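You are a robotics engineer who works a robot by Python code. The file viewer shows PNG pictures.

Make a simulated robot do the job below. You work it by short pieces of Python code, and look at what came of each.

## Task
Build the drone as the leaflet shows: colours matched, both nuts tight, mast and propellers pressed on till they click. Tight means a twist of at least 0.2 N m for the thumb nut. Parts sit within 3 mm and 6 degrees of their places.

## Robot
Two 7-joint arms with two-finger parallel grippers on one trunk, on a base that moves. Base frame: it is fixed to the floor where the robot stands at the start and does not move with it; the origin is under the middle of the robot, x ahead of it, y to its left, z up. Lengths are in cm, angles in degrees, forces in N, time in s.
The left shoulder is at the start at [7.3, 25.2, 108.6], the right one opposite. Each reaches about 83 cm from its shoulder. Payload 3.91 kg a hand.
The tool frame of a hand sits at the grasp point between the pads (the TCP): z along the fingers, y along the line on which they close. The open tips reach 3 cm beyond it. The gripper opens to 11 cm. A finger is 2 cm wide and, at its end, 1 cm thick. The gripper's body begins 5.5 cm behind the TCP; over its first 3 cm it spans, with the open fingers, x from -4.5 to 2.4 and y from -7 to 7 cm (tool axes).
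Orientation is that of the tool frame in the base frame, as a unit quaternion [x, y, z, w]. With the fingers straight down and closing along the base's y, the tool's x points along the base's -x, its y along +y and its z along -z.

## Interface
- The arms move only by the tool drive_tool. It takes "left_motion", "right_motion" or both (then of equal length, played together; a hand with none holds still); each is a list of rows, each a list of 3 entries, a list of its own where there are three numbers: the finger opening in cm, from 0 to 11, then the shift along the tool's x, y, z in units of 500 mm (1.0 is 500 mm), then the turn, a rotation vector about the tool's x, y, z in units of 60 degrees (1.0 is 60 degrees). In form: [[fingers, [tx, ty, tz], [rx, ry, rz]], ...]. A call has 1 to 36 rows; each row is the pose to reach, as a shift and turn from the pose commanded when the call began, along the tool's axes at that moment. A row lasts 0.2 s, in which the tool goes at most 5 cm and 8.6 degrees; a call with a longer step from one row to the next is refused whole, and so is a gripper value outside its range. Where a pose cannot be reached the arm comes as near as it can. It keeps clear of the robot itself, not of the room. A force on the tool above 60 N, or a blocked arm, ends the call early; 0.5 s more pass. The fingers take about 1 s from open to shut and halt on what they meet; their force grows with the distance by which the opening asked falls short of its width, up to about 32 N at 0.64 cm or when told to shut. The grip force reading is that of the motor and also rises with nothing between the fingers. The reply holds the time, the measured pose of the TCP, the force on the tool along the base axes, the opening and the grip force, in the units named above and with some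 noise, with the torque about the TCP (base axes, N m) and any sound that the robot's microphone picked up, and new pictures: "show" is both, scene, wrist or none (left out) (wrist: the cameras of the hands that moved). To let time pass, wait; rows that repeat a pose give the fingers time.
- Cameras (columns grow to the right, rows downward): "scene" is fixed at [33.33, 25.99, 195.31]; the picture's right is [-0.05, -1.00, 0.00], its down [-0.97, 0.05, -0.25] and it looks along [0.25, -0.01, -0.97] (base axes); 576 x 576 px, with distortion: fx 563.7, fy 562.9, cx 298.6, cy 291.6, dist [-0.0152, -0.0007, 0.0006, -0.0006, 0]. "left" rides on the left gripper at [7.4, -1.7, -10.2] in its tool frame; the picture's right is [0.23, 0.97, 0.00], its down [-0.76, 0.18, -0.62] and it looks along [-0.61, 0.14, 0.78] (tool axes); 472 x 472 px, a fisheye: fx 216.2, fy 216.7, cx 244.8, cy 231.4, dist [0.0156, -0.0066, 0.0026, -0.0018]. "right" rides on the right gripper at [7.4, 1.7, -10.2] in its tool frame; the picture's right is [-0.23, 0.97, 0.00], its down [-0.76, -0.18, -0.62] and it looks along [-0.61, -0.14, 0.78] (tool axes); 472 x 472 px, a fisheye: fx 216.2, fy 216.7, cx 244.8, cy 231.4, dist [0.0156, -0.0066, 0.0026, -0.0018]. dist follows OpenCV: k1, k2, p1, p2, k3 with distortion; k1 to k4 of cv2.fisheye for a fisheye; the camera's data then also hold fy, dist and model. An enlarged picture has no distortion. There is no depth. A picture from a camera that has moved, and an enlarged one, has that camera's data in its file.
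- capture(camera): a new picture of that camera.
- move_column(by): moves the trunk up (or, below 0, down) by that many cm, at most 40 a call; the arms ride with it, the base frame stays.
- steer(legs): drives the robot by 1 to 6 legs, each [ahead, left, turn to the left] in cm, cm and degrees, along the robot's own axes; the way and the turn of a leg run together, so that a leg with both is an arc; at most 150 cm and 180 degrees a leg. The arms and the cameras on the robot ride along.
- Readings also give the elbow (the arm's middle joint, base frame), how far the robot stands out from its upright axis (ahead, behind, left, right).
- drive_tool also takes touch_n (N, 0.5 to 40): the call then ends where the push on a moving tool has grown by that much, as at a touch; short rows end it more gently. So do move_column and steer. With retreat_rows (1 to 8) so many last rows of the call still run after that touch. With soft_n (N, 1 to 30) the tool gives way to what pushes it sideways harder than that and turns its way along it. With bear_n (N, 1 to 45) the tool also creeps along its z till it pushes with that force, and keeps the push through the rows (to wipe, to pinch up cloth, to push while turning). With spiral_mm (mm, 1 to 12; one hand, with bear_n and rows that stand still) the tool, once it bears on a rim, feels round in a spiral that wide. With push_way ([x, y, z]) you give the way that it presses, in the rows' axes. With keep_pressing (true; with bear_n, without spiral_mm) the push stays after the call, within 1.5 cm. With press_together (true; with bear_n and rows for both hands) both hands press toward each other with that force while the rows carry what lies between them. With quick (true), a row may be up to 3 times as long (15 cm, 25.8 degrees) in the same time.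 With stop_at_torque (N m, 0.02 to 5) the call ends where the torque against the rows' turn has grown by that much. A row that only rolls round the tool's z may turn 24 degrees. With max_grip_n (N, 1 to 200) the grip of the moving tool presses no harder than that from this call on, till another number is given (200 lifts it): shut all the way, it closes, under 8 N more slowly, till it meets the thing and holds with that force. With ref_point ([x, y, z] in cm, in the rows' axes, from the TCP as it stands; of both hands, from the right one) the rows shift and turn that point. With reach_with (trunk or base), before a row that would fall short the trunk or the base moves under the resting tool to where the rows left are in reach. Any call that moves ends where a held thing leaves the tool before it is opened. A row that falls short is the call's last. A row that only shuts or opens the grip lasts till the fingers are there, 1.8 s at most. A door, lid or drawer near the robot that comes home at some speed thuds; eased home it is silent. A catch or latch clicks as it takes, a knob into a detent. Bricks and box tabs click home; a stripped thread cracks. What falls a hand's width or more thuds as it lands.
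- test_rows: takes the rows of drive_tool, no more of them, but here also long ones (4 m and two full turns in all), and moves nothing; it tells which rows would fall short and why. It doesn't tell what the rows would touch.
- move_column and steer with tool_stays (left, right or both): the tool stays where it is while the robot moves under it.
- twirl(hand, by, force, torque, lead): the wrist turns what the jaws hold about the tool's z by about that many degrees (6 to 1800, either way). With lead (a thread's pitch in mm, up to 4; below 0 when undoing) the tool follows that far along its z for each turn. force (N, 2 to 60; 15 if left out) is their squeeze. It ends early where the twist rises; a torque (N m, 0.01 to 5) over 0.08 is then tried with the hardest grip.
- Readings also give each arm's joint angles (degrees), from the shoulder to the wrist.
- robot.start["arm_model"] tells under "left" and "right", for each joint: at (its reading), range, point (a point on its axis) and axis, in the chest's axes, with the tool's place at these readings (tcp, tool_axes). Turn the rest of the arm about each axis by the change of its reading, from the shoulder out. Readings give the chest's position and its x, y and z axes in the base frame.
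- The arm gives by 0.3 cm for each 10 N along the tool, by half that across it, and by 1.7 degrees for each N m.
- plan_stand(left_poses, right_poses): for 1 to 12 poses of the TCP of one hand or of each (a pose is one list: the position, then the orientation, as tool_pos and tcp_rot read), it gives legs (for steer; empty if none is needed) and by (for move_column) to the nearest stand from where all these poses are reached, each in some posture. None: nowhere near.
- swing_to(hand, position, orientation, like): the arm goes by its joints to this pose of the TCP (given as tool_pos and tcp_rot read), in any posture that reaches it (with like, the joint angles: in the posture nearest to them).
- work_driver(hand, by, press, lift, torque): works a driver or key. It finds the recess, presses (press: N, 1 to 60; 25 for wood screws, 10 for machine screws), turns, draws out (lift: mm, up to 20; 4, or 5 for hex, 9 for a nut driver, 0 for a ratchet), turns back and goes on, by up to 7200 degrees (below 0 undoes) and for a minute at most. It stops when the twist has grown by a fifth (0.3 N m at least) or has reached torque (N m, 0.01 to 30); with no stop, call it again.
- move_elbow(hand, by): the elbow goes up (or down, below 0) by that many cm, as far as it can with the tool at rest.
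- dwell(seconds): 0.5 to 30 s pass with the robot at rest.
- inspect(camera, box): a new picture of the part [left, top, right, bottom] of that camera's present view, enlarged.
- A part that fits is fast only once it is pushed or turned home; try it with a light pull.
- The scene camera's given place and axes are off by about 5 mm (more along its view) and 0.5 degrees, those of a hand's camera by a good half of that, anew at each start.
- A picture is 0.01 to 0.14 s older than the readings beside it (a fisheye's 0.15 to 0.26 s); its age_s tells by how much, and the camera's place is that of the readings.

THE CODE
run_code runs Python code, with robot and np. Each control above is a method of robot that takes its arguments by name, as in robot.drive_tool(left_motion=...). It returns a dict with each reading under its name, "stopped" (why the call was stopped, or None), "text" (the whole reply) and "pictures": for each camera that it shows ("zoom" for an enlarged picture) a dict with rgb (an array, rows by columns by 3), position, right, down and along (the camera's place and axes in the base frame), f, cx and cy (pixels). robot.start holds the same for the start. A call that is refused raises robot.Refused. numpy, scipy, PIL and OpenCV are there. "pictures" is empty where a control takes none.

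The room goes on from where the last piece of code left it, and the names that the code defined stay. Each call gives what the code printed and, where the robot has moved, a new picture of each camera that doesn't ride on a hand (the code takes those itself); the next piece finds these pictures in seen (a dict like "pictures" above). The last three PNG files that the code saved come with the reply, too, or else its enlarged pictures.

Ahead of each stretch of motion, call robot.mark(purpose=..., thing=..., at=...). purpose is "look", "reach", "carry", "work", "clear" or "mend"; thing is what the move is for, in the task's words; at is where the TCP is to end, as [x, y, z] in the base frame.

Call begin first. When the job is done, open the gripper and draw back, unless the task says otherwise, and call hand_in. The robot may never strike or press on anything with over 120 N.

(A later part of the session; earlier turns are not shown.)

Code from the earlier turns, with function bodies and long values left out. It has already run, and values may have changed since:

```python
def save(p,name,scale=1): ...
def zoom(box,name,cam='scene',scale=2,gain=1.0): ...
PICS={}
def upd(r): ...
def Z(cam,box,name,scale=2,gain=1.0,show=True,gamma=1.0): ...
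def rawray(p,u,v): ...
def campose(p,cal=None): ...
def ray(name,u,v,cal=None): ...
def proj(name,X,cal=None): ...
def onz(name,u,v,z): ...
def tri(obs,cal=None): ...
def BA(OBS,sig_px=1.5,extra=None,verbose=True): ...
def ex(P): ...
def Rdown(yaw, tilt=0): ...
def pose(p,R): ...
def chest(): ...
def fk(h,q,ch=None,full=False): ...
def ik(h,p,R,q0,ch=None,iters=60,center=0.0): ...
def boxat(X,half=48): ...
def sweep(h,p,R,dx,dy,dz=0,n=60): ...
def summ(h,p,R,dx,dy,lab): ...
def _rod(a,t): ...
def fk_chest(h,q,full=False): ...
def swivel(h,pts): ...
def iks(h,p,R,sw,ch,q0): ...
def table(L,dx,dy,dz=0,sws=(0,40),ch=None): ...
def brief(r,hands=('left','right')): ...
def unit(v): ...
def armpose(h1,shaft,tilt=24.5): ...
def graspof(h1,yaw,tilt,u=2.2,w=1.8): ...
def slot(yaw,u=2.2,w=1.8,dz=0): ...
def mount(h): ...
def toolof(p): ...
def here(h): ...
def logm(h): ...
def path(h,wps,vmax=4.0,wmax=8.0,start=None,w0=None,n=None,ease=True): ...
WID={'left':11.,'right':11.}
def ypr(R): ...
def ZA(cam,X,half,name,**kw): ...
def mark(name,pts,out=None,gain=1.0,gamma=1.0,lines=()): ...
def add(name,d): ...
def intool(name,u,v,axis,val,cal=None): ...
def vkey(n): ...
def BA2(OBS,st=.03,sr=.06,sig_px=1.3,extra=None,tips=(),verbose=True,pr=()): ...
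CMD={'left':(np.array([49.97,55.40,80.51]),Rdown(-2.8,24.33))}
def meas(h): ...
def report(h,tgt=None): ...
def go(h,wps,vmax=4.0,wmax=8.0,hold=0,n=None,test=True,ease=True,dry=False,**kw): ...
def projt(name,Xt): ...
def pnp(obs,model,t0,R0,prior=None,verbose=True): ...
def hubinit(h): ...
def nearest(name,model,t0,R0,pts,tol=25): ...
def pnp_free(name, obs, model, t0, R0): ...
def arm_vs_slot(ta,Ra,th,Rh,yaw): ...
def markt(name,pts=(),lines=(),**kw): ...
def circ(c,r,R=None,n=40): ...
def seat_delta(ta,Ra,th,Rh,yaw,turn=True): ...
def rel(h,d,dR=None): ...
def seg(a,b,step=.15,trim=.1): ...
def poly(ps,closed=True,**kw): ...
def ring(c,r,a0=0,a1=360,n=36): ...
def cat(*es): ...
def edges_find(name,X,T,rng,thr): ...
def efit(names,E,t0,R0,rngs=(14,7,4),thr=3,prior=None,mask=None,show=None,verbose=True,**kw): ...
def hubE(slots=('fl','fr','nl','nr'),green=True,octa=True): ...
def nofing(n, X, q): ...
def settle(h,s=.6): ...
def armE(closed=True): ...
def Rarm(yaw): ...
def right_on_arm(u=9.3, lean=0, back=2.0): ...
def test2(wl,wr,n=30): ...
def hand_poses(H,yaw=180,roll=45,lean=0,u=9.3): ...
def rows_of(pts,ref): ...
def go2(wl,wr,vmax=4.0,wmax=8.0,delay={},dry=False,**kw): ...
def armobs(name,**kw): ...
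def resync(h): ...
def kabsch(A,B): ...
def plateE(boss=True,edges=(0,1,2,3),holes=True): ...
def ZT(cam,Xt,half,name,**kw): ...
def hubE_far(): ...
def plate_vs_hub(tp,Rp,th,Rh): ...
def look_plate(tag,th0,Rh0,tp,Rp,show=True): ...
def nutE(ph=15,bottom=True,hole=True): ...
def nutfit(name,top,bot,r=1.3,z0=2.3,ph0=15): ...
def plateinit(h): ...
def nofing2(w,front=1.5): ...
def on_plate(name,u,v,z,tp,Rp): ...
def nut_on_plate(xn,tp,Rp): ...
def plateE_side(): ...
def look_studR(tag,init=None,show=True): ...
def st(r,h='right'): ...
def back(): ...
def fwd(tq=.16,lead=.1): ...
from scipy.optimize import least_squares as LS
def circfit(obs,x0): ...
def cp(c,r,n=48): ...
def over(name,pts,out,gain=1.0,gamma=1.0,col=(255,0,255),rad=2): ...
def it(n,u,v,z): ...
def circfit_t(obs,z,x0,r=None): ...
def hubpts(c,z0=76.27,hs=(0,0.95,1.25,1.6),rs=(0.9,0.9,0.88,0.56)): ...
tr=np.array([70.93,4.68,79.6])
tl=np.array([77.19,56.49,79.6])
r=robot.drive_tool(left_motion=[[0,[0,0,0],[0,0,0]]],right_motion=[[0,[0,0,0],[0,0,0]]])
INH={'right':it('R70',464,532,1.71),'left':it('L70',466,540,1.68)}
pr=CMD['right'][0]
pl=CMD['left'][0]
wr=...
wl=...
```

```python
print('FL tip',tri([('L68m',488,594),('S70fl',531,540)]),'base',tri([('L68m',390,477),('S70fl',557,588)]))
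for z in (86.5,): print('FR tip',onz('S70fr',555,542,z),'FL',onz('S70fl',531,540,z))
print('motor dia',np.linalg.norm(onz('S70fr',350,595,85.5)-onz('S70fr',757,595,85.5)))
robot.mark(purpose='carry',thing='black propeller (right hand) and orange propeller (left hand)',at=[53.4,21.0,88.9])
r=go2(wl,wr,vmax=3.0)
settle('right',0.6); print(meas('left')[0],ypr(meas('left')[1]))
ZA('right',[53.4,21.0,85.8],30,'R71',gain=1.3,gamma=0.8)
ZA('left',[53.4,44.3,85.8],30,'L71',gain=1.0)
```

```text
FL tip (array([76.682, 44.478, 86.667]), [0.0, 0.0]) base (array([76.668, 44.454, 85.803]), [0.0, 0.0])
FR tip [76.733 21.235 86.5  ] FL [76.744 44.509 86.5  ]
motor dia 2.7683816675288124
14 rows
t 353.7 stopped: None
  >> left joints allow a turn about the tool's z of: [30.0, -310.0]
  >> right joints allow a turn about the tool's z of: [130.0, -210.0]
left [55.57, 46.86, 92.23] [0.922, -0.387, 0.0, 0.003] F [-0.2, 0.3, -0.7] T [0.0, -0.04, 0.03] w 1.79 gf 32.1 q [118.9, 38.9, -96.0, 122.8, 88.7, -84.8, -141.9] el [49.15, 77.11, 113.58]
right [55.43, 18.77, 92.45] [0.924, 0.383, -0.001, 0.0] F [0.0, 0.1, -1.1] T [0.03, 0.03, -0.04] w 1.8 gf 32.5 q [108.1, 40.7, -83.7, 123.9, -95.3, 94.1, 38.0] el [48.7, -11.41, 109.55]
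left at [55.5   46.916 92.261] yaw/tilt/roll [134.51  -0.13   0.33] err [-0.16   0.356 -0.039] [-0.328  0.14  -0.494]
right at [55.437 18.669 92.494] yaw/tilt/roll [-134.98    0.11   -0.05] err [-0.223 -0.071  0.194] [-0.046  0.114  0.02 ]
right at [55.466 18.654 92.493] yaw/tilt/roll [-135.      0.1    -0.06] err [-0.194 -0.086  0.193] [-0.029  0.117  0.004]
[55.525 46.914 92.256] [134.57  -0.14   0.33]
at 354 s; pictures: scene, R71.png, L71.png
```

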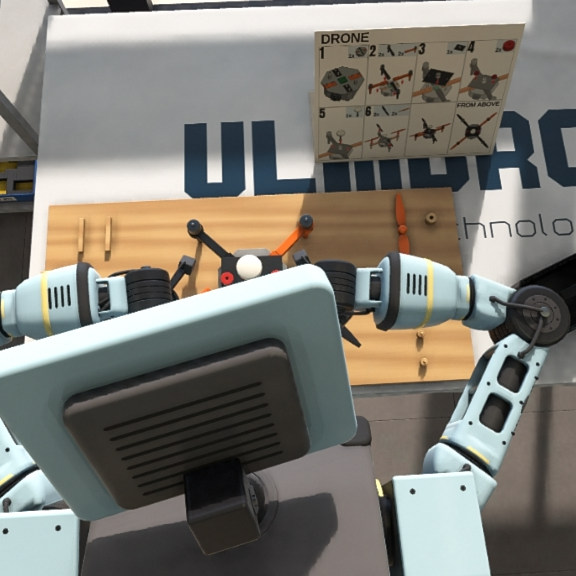

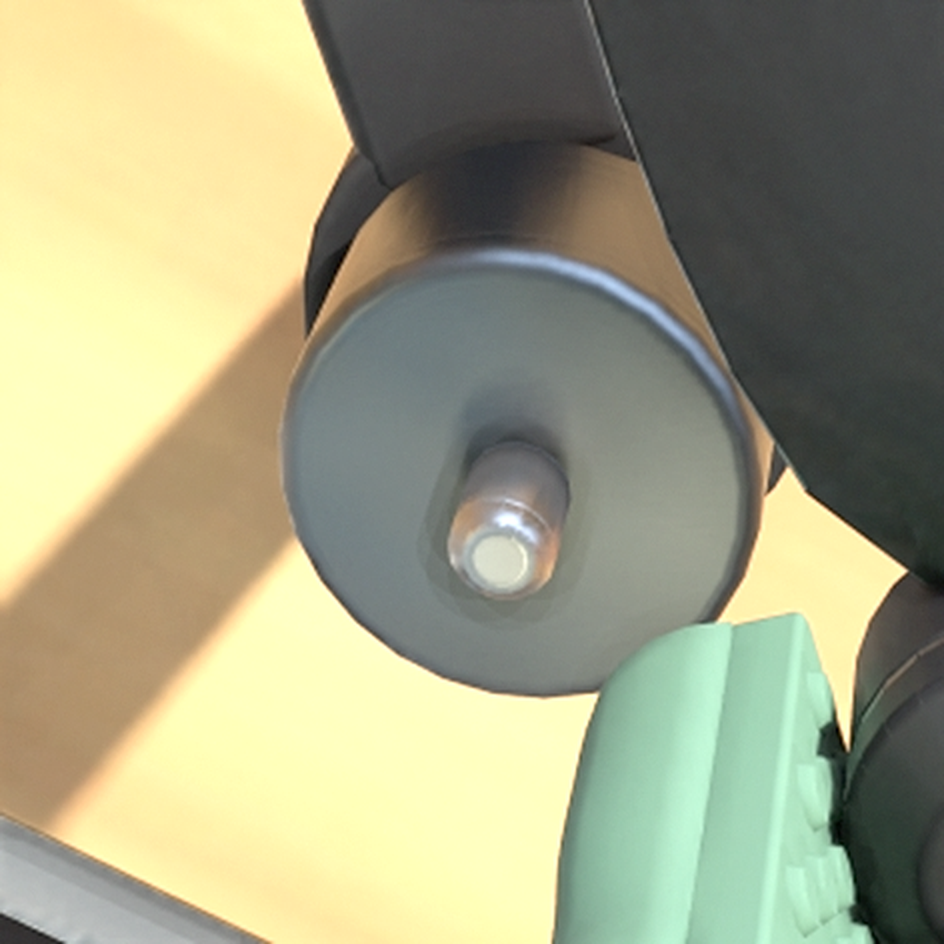

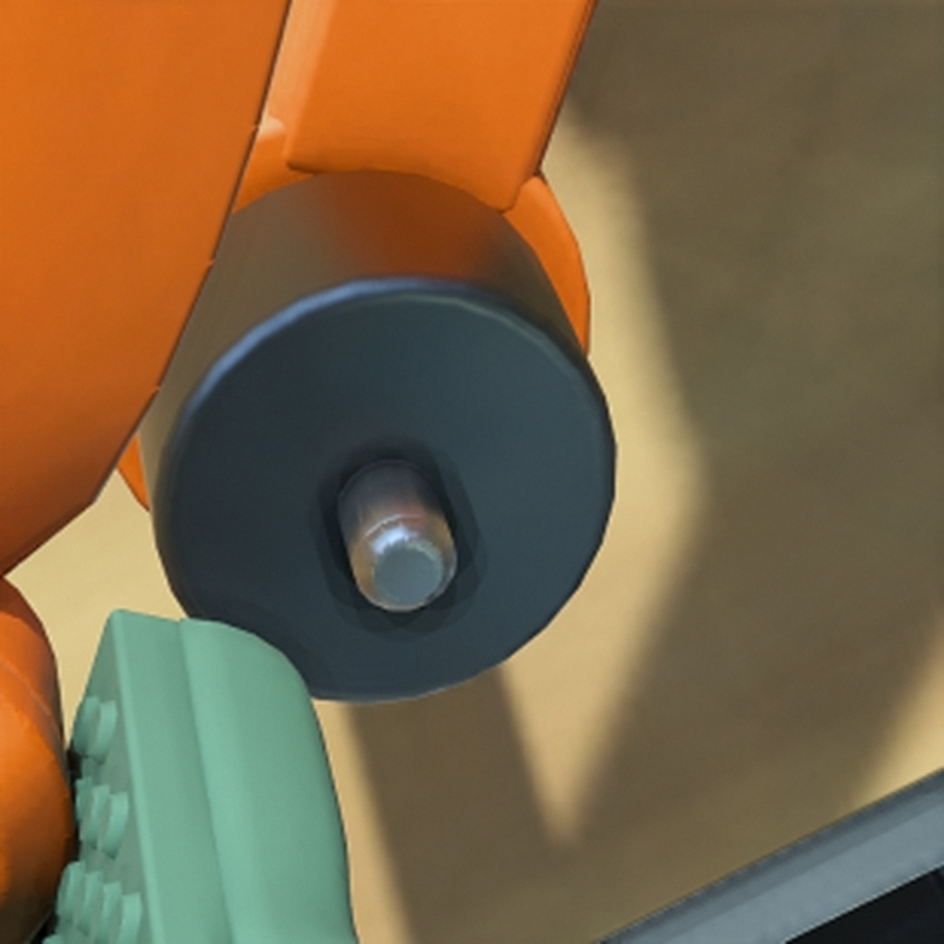

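```python
def circ_w(obs,z,x0):
    def f(x): return [np.linalg.norm(onz(n,u,v,z)[:2]-x[:2])-x[2] for n,u,v in obs]
    s=LS(f,x0); return s.x.round(3),np.round(s.fun,3)
for z in [86.45,86.65]:
    print(z,'NR',onz('R71',497,562,z).round(3),'NL',onz('L71',407,574,z).round(3))
    print('  motor',circ_w([('R71',279,440),('R71',545,697),('R71',370,632),('R71',762,510),('R71',500,247)],z-0.97,[53.4,21,1.4]),circ_w([('L71',616,460),('L71',360,702),('L71',540,632),('L71',153,520),('L71',400,274)],z-0.97,[53.4,44,1.4]))
ZT('right',[0,0,2.5],45,'R71h',gain=1.2,gamma=0.8)
ZT('left',[0,0,2.5],45,'L71h')
```

```text
86.45 NR [53.367 20.909 86.45 ] NL [53.395 44.596 86.45 ]
  motor (array([53.406, 20.905,  1.405]), array([ 0.006, -0.001, -0.004,  0.003, -0.004])) (array([53.41 , 44.592,  1.385]), array([ 0.001, -0.006,  0.004,  0.004, -0.003]))
86.65 NR [53.469 20.93  86.65 ] NL [53.5   44.575 86.65 ]
  motor (array([53.501, 20.925,  1.389]), array([ 0.006, -0.001, -0.004,  0.003, -0.004])) (array([53.509, 44.572,  1.369]), array([ 0.001, -0.006,  0.004,  0.004, -0.003]))
at 354 s; pictures: R71h.png, L71h.png
```

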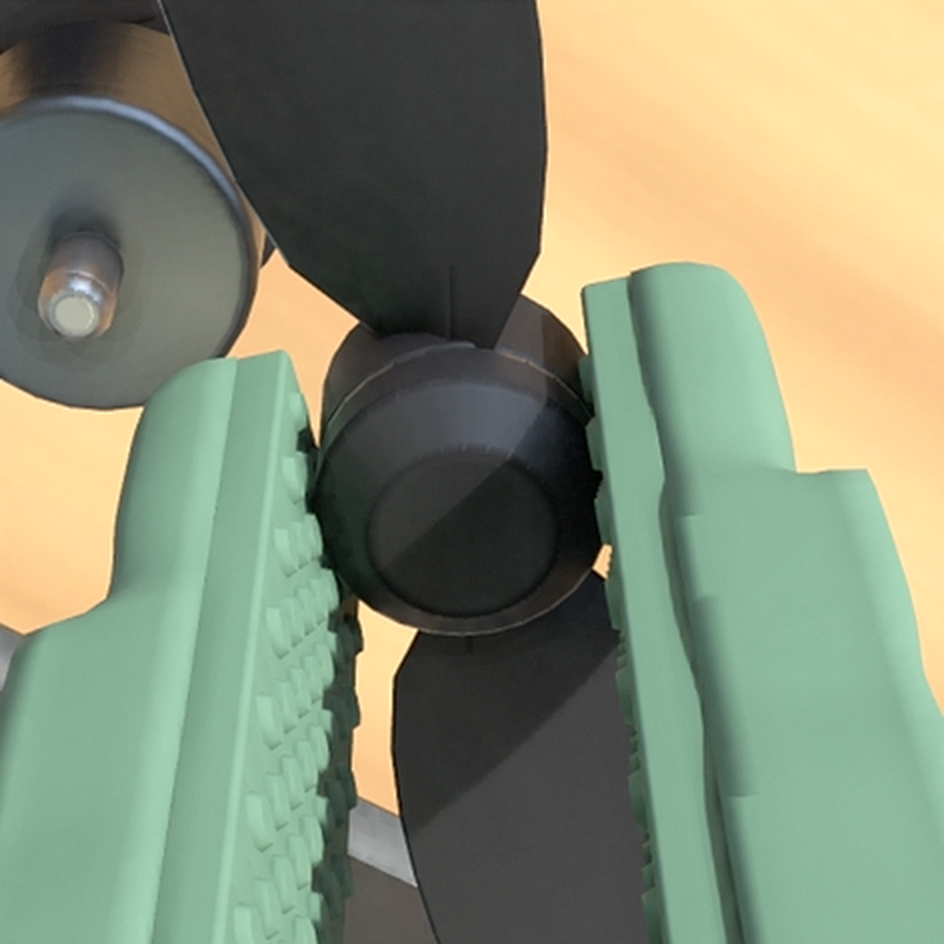

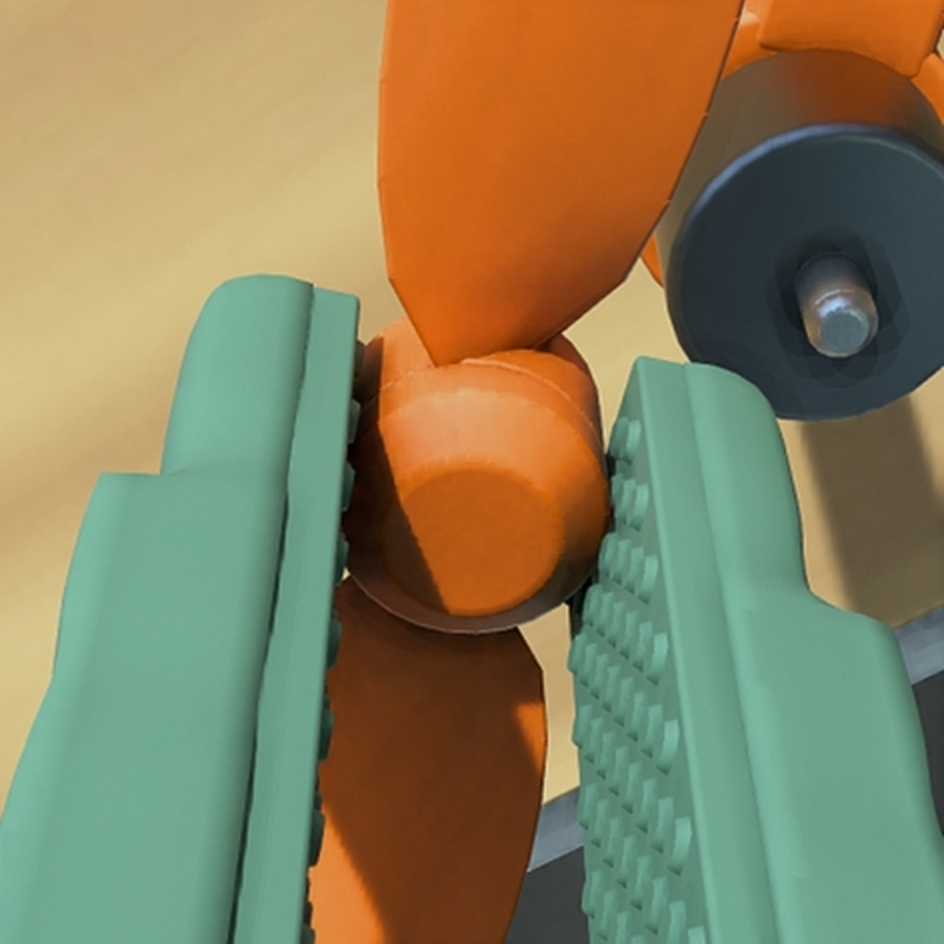

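```python
SH={'right':np.array([53.41,20.915,86.5]),'left':np.array([53.38,44.60,86.42])}
HB={'right':np.array([0.13,0.01,3.31]),'left':np.array([0.07,-0.05,3.32])}
YW={'right':-135,'left':-225}
resync('right'); resync('left')
def over_shaft(h,gap):
    R=Rdown(YW[h]); return SH[h]+np.array([0,0,gap])-R.apply(HB[h]),R
def off(h):
    p,R=meas(h)[:2]; return R.inv().apply(SH[h]-p)-HB[h]
W={}
for hh in ('left','right'):
    p,R=over_shaft(hh,0.45); W[hh]=[(p+np.array([0,0,0.7])+0.15*(CMD[hh][0]-p)*np.array([1,1,0]),R,0),(p,R,0)]
r=go2(W['left'],W['right'],vmax=1.2)
settle('right',0.6)
print('shaft minus hub bore, tool axes: R',off('right').round(3),'L',off('left').round(3),ypr(meas('left')[1]))
ZT('right',[0.5,0.3,3.5],32,'R72',gain=1.3,gamma=0.8)
ZT('left',[0.5,-0.3,3.5],32,'L72')
```

```text
5 rows
t 355.8 stopped: None
  >> left joints allow a turn about the tool's z of: [30.0, -310.0]
  >> right joints allow a turn about the tool's z of: [130.0, -210.0]
left [53.54, 44.52, 90.18] [0.924, -0.382, 0.0, -0.001] F [-0.5, -0.1, 0.0] T [-0.03, 0.03, 0.0] w 1.79 gf 32.0 q [116.5, 34.7, -97.3, 124.5, 85.3, -84.1, -135.2] el [50.38, 75.18, 112.72]
right [53.27, 20.95, 90.21] [0.924, 0.383, -0.001, 0.0] F [0.0, 0.3, 0.5] T [0.02, -0.02, -0.02] w 1.8 gf 31.7 q [105.5, 37.2, -85.7, 126.1, -98.9, 93.2, 43.6] el [49.55, -9.6, 107.76]
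left at [53.429 44.461 90.262] yaw/tilt/roll [135.1    0.08  -0.08] err [ 0.134 -0.153  0.072] [0.119 0.002 0.102]
right at [53.294 20.934 90.183] yaw/tilt/roll [-134.97    0.11   -0.05] err [-0.017  0.103 -0.077] [-0.042  0.109  0.028]
right at [53.315 20.946 90.208] yaw/tilt/roll [-134.96    0.11   -0.04] err [ 0.004  0.116 -0.052] [-0.051  0.109  0.037]
shaft minus hub bore, tool axes: R [-0.077  0.082  0.398] L [-0.183  0.021  0.537] [135.1    0.08  -0.09]
at 356 s; pictures: scene, R72.png, L72.png
```

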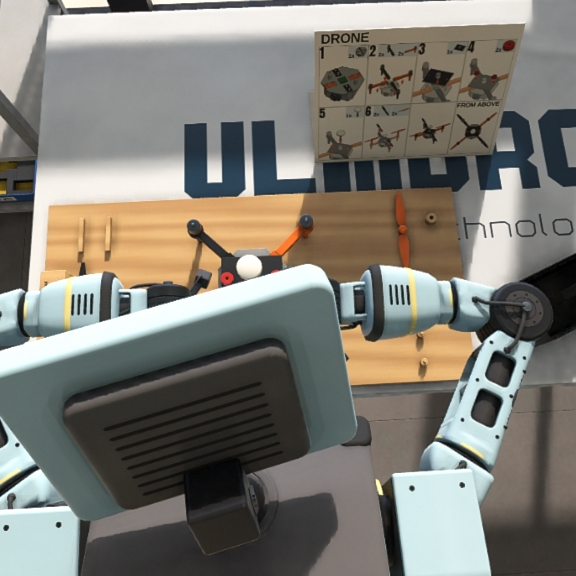

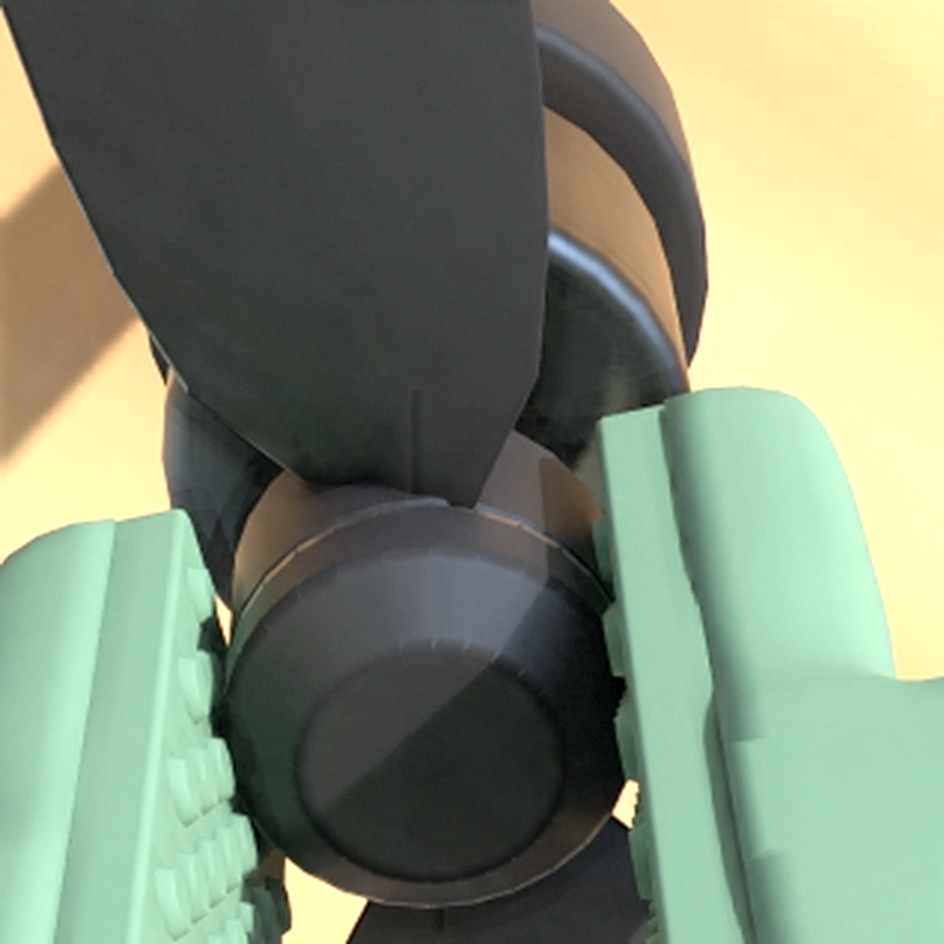

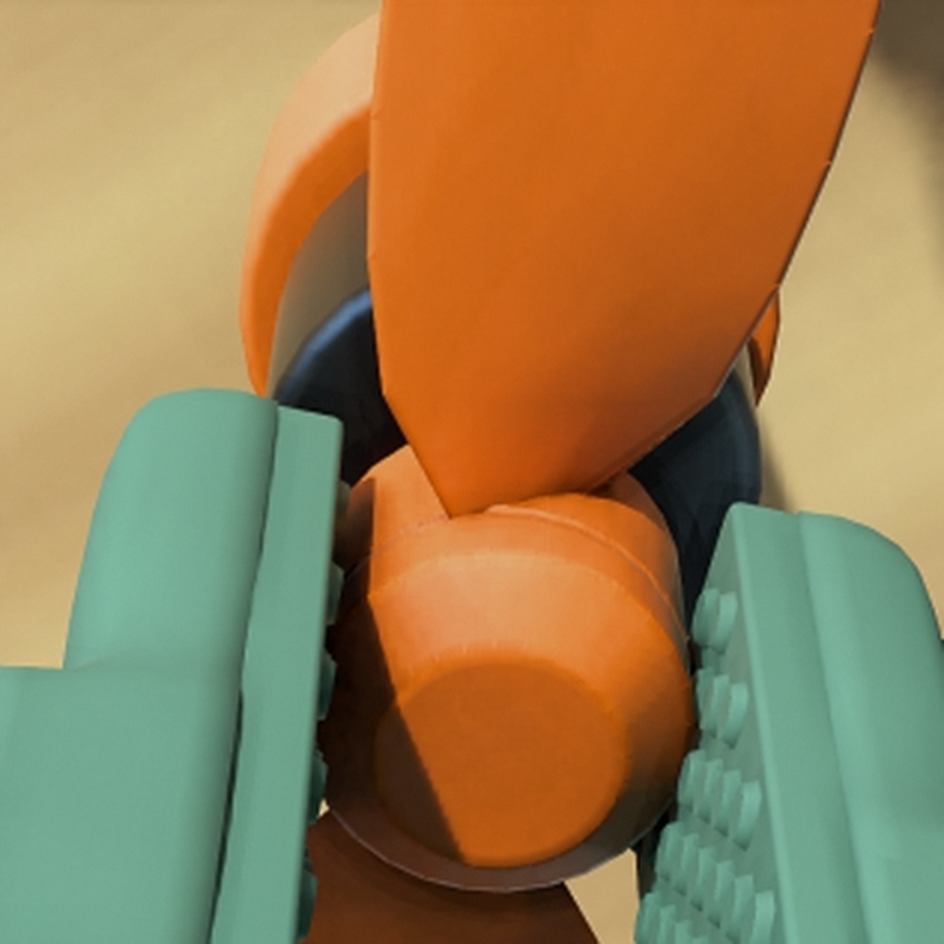

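```python
def motpts(s,n=60): return cp(s-[0,0,0.97],1.4,n)+cp(s-[0,0,2.75],1.4,n)+cp(s,0.17,12)
over('R72',motpts(SH['right']),'o1.png',gain=1.3,gamma=0.8)
over('L72',motpts(SH['left']),'o2.png')
over('R71',motpts(SH['right']),'o3.png',gain=1.3,gamma=0.8)
```

```text
at 356 s; pictures: o1.png, o2.png, o3.png
```

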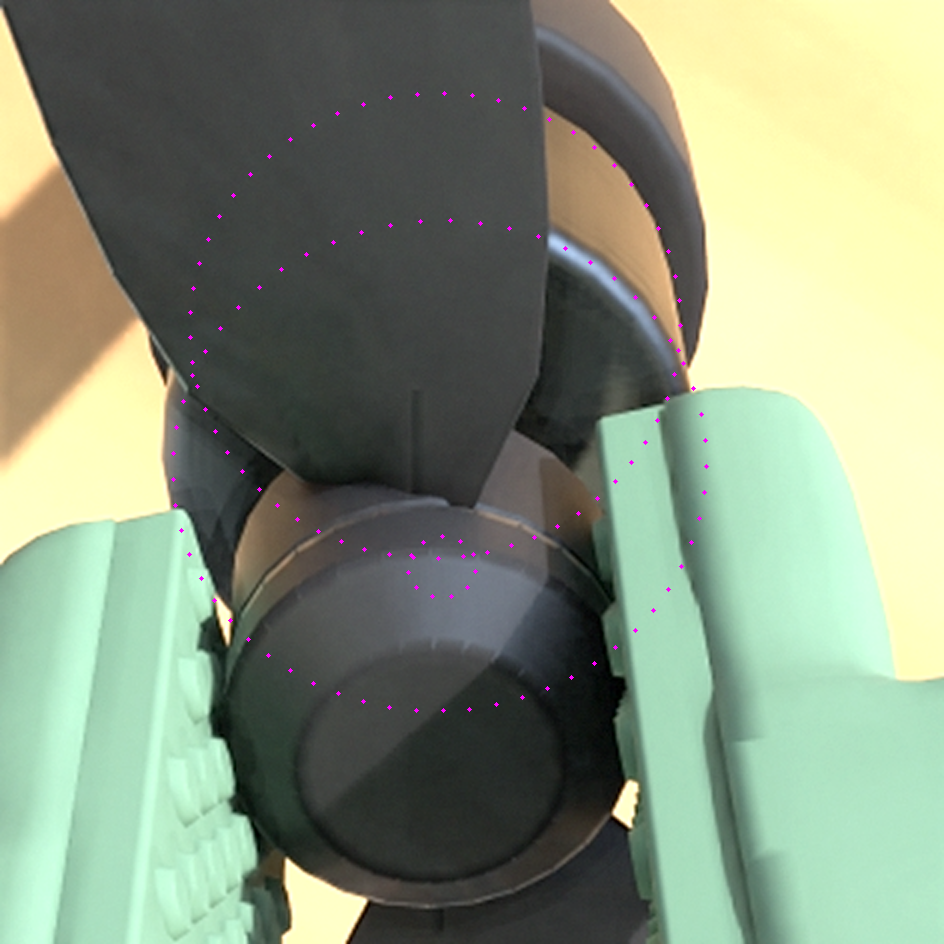

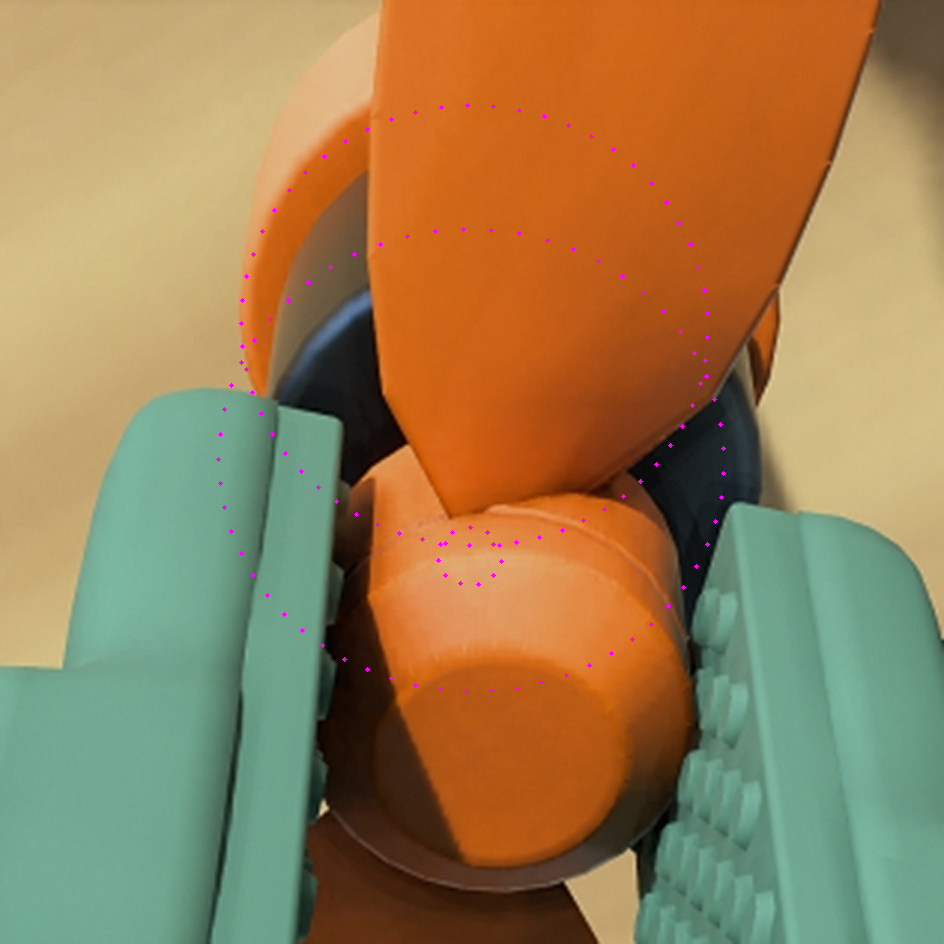

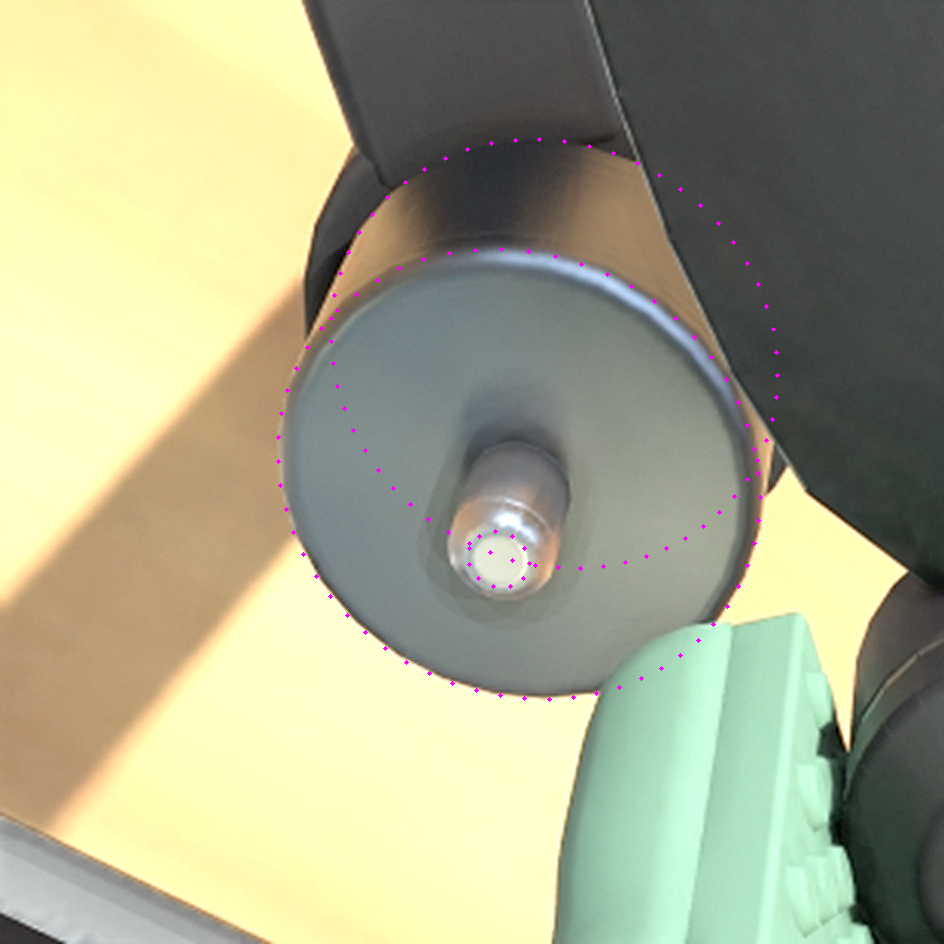

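```python
def motfit(n,top,bot,ztip):
    def f(x): return [np.linalg.norm(it(n,u,v,ztip+0.97)[:2]-x[:2])-1.4 for u,v in top]+[np.linalg.norm(it(n,u,v,ztip+2.75)[:2]-x[:2])-1.4 for u,v in bot]
    s=LS(f,[0,0]); return s.x.round(3),np.round(s.fun,3)
for zt in (3.6,3.7,3.8): print('R',zt,motfit('R72',[(550,227),(620,270),(163,445)],[(546,107),(620,165),(660,238)],zt))
for zt in (3.7,3.85,4.0): print('L',zt,motfit('L72',[(370,286),(310,335),(762,470)],[(367,172),(310,232),(281,300)],zt))
print('hub R',it('R72',431,763,1.71),'L',it('L72',500,762,1.70))
print(meas('left')[0],meas('right')[0])
ZT('left',[0.5,-0.3,3.5],32,'L72b',show=False)
print(PICS['L72']['position'],PICS['L72b']['position'])
over('L72b',motpts(SH['left']),'o2.png')
```

```text
R 3.6 (array([0.172, 0.047]), array([ 0.004,  0.012, -0.006, -0.008, -0.003, -0.01 ]))
R 3.7 (array([0.141, 0.039]), array([ 0.   ,  0.011,  0.   , -0.008, -0.   , -0.004]))
R 3.8 (array([0.11 , 0.031]), array([-0.004,  0.01 ,  0.007, -0.008,  0.003,  0.003]))
L 3.7 (array([-0.045,  0.063]), array([ 0.014,  0.013, -0.013, -0.01 , -0.013, -0.013]))
L 3.85 (array([-0.094,  0.077]), array([ 0.007,  0.012, -0.003, -0.01 , -0.008, -0.003]))
L 4.0 (array([-0.144,  0.09 ]), array([ 0.001,  0.011,  0.007, -0.01 , -0.003,  0.007]))
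hub R [0.134 0.002 1.71 ] L [ 0.085 -0.017  1.7  ]
[53.44  44.491 90.277] [53.315 20.946 90.208]
[ 59.8   40.41 100.55] [ 59.8   40.41 100.55]
at 356 s; pictures: o2.png
```

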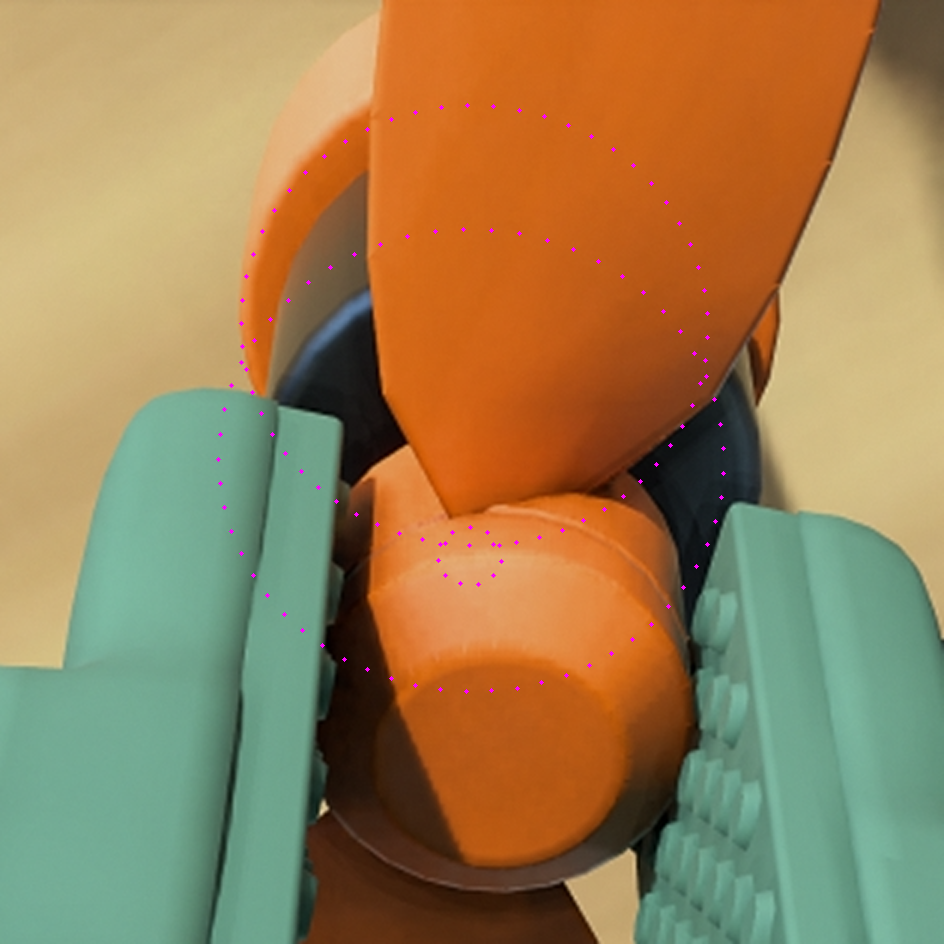

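```python
h='right'
robot.mark(purpose='work',thing='black propeller',at=[53.3,20.93,88.95])
w=[(*rel(h,[0.0,0.03,0.2]),0),(*rel(h,[0.0,0.03,1.7]),0)]
r=go(h,w,vmax=0.2,ease=False,touch_n=7)
settle(h,0.5)
ZT('right',[0.5,0.3,3.5],32,'R73',gain=1.3,gamma=0.8)
```

```text
9 rows
t 358.6 stopped: stopped in row 9 (right hand): the force on the tool changed by as much as was asked; the commanded pose now lies on the row's line, as far along as the tool got
  >> right joints allow a turn about the tool's z of: [130.0, -210.0]
  >> heard: snap
  >> stopped in row 9 (right hand): the force on the tool changed by as much as was asked; the commanded pose now lies on the row's line, as far along as the tool got
right [53.44, 20.93, 89.08] [0.924, 0.382, -0.001, 0.002] F [0.8, -2.9, 1.9] T [-0.02, 0.03, -0.05] w 1.8 gf 31.8 q [104.4, 36.9, -86.5, 125.5, -100.6, 92.8, 43.5] el [49.57, -9.73, 107.34]
right at [53.369 20.924 89.132] yaw/tilt/roll [-135.07    0.21    0.19] err [0.037 0.115 0.572] [-0.283  0.021 -0.065]
right at [53.363 20.925 89.132] yaw/tilt/roll [-135.07    0.21    0.18] err [-0.006  0.001  0.   ] [ 0.003  0.002 -0.008]
at 359 s; pictures: scene, R73.png
```

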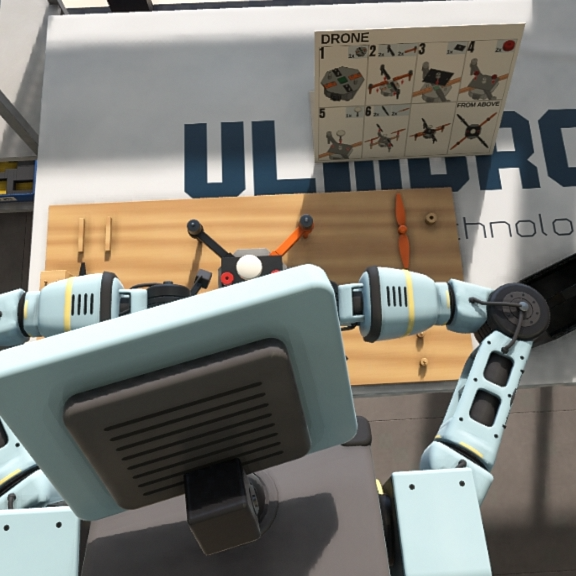

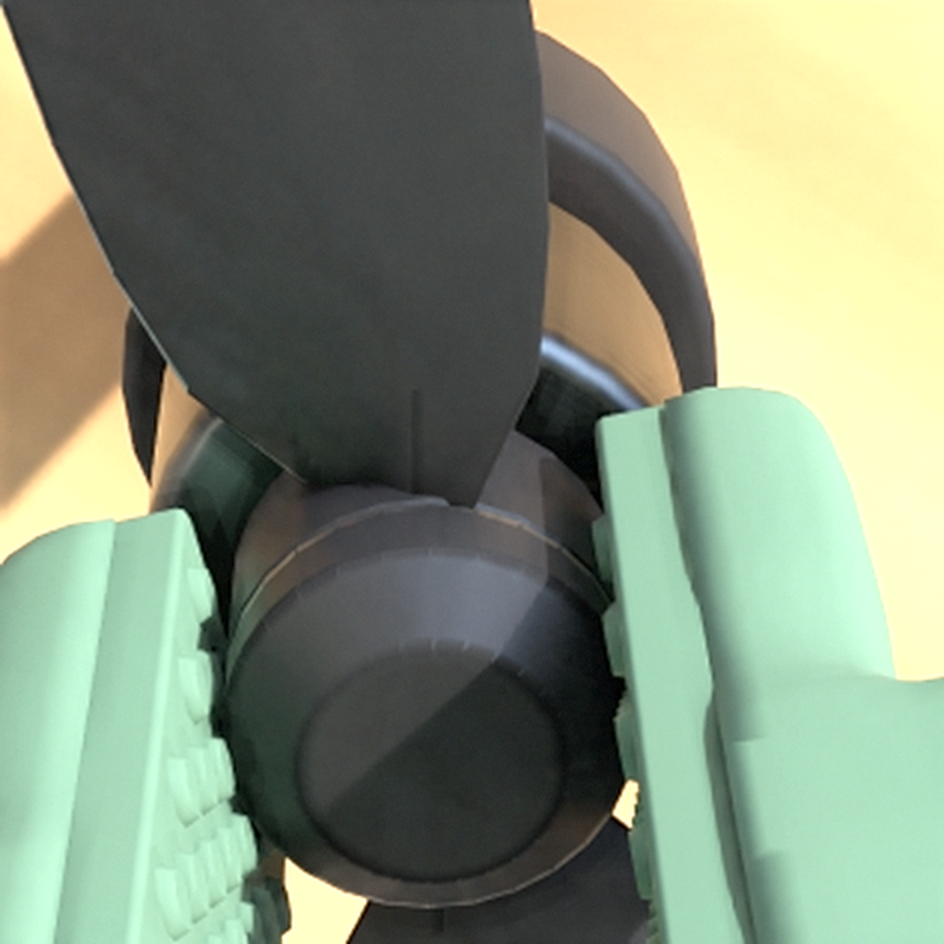

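```python
def presspull(h,push=0.35,pull=0.25):
    r=go(h,[(*rel(h,[0,0,push]),0)],n=3,ease=False,hold=2)
    r=go(h,[(*rel(h,[0,0,-push-pull]),0)],n=5,ease=False,hold=2)
presspull('right')
h='left'
robot.mark(purpose='carry',thing='orange propeller',at=[53.3,44.6,89.0])
r=go(h,[(*rel(h,[-0.165,0.085,0.2]),0)],n=2,ease=False)
settle(h,0.5)
ZT('left',[0.5,-0.3,3.5],32,'L73')
```

```text
5 rows
t 360.2 stopped: None
  >> left_mean force: [0.13, -0.24, -0.07]
  >> right_mean force: [-0.58, -6.45, 11.34]
  >> right joints allow a turn about the tool's z of: [130.0, -210.0]
right [53.41, 20.96, 89.07] [0.925, 0.381, -0.001, 0.003] F [0.3, -7.2, 11.5] T [-0.1, 0.06, -0.05] w 1.8 gf 32.3 q [104.4, 36.7, -86.5, 125.4, -100.8, 92.9, 43.7] el [49.57, -9.73, 107.34]
right at [53.338 20.949 89.125] yaw/tilt/roll [-135.19    0.23    0.29] err [-0.031  0.027  0.343] [-0.084 -0.063 -0.123]
7 rows
t 361.7 stopped: None
  >> left_mean force: [0.12, -0.18, -0.11]
  >> right_mean force: [2.42, -2.03, -4.41]
  >> right joints allow a turn about the tool's z of: [130.0, -210.0]
right [53.4, 20.97, 89.08] [0.925, 0.38, 0.0, 0.002] F [2.2, -1.2, -3.9] T [-0.07, -0.05, -0.07] w 1.8 gf 31.9 q [104.4, 36.8, -86.4, 125.7, -100.7, 92.9, 43.9] el [49.57, -9.73, 107.34]
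right at [53.327 20.963 89.14 ] yaw/tilt/roll [-135.28    0.15    0.23] err [-0.042  0.038 -0.243] [ 0.019 -0.078 -0.21 ]
2 rows
t 362.6 stopped: None
  >> left joints allow a turn about the tool's z of: [30.0, -310.0]
left [53.4, 44.39, 89.99] [0.924, -0.382, 0.0, -0.001] F [0.4, 0.5, 0.5] T [0.02, 0.0, -0.01] w 1.79 gf 31.7 q [116.2, 34.7, -97.5, 124.6, 84.9, -83.9, -135.0] el [50.5, 75.15, 112.43]
left at [53.345 44.46  90.044] yaw/tilt/roll [135.05   0.11  -0.12] err [ 0.227 -0.211  0.054] [ 0.164 -0.013  0.052]
left at [53.304 44.451 90.035] yaw/tilt/roll [135.04   0.12  -0.12] err [ 0.186 -0.219  0.045] [ 0.167 -0.002  0.04 ]
at 363 s; pictures: scene, L73.png
```

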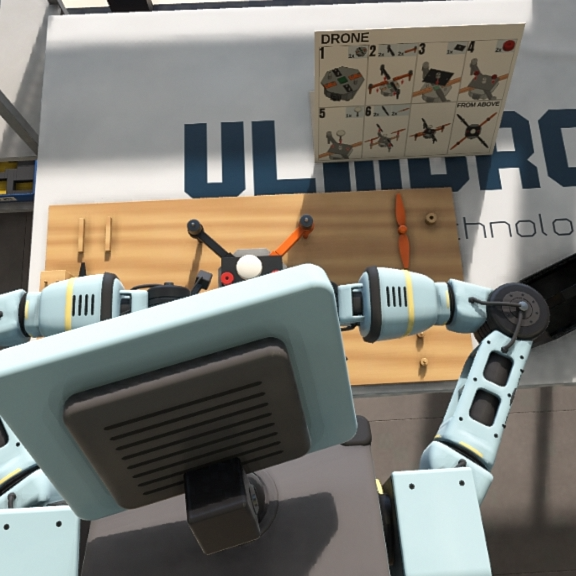

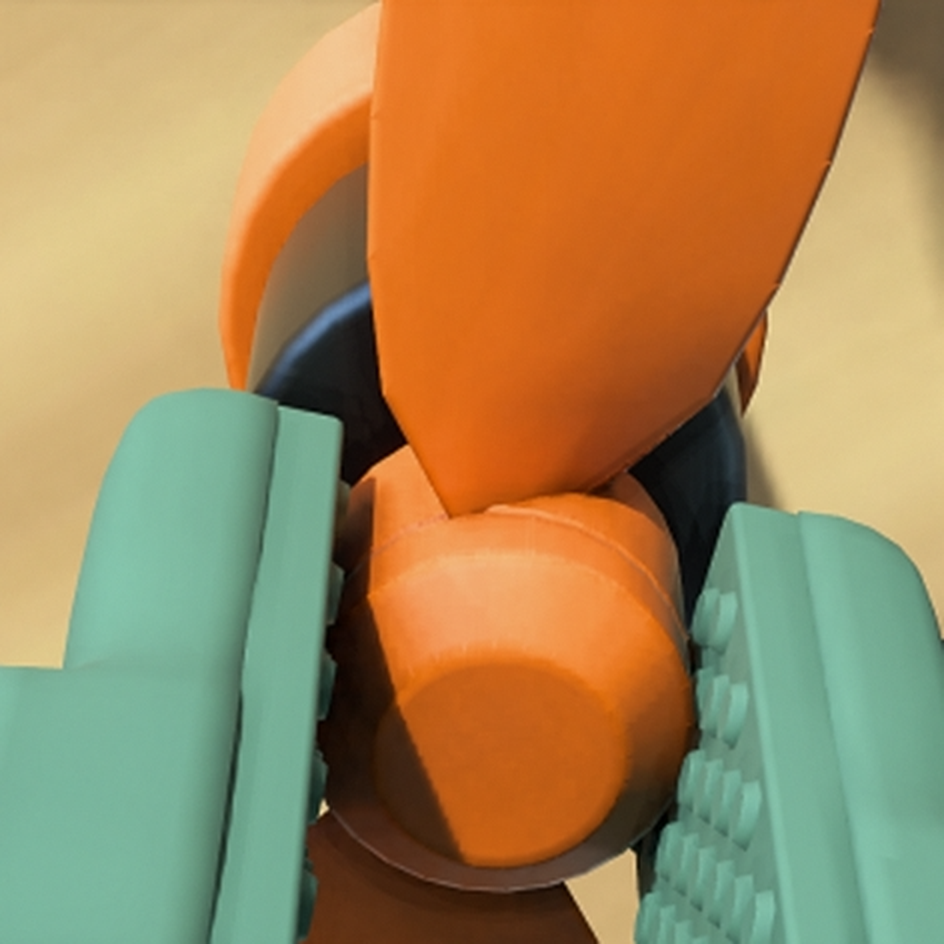

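```python
for zt in (3.45,3.6,3.75): print('L',zt,motfit('L73',[(370,280),(310,320),(747,480)],[(367,164),(310,207),(263,295)],zt))
robot.mark(purpose='clear',thing='black propeller',at=[53.3,20.95,93.5])
r=robot.drive_tool(right_motion=[[3.2,[0,0,0],[0,0,0]]]); upd(r); brief(r,['right']); WID['right']=3.2
ZT('right',[0.5,0.3,3.0],45,'R74',gain=1.3,gamma=0.8)
```

```text
L 3.45 (array([ 0.005, -0.055]), array([ 0.016,  0.01 , -0.011, -0.016, -0.003, -0.015]))
L 3.6 (array([-0.046, -0.041]), array([ 0.009,  0.008, -0.002, -0.016,  0.001, -0.004]))
L 3.75 (array([-0.098, -0.027]), array([ 0.003,  0.006,  0.007, -0.015,  0.005,  0.006]))
t 364.0 stopped: None
  >> left_mean force: [0.32, 0.12, 0.13]
  >> right_mean force: [0.22, 0.3, 0.28]
  >> right joints allow a turn about the tool's z of: [130.0, -210.0]
right [53.25, 21.01, 89.04] [0.925, 0.379, 0.0, 0.002] F [-0.5, 0.4, -0.6] T [-0.01, 0.01, -0.01] w 3.2 gf 0.0 q [104.3, 36.8, -86.4, 125.6, -100.7, 92.8, 43.9] el [49.57, -9.73, 107.34]
at 364 s; pictures: scene, R74.png
```

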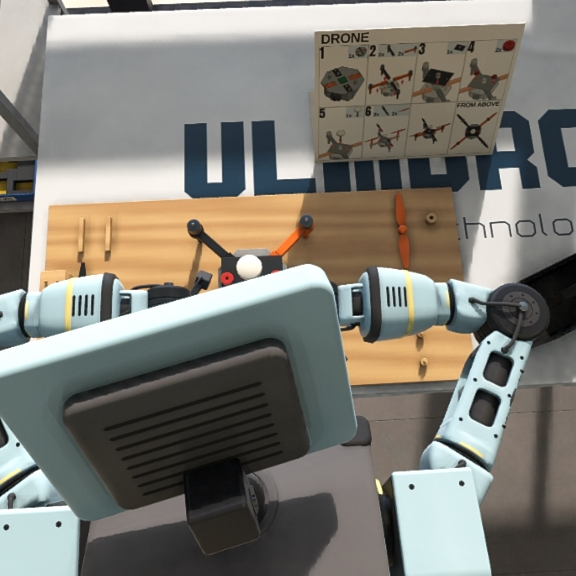

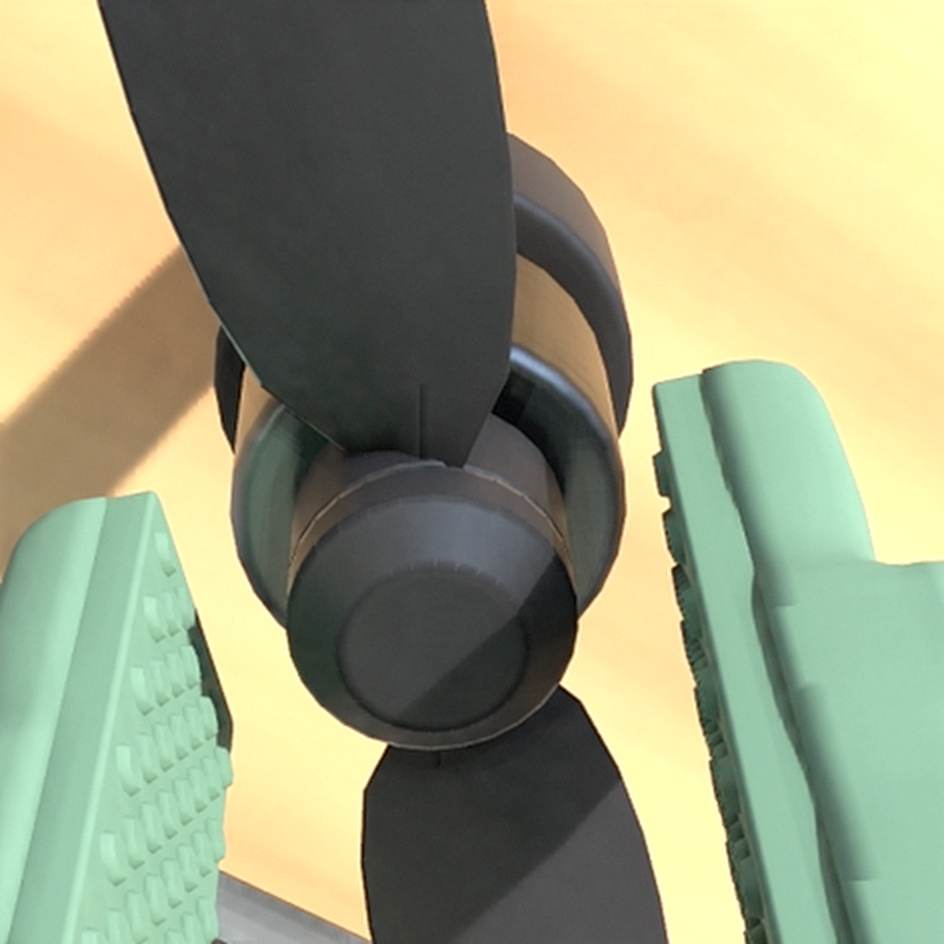

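```python
h='left'
robot.mark(purpose='work',thing='orange propeller',at=[53.25,44.55,89.0])
w=[(*rel(h,[-0.10,-0.02,0.08]),0),(*rel(h,[-0.10,-0.02,1.6]),0)]
r=go(h,w,vmax=0.17,ease=False,touch_n=7)
settle(h,0.5)
ZT('left',[0.5,-0.3,3.5],32,'L75')
```

```text
10 rows
t 365.5 stopped: stopped in row 5 (left hand): the force on the tool changed by as much as was asked; the commanded pose now lies on the row's line, as far along as the tool got
  >> left joints allow a turn about the tool's z of: [30.0, -310.0]
  >> stopped in row 5 (left hand): the force on the tool changed by as much as was asked; the commanded pose now lies on the row's line, as far along as the tool got
left [53.31, 44.57, 90.0] [0.924, -0.382, 0.001, -0.001] F [1.6, -1.5, 1.3] T [-0.04, -0.09, 0.03] w 1.79 gf 31.9 q [116.0, 34.9, -97.5, 124.9, 84.5, -83.9, -134.9] el [50.43, 75.06, 112.29]
left at [53.291 44.611 89.96 ] yaw/tilt/roll [135.13  -0.03  -0.08] err [ 0.229 -0.145  1.57 ] [ 0.033 -0.075  0.135]
left at [53.288 44.619 89.968] yaw/tilt/roll [135.13   0.05  -0.05] err [-0.003  0.008  0.008] [ 0.038  0.072 -0.002]
at 366 s; pictures: scene, L75.png
```

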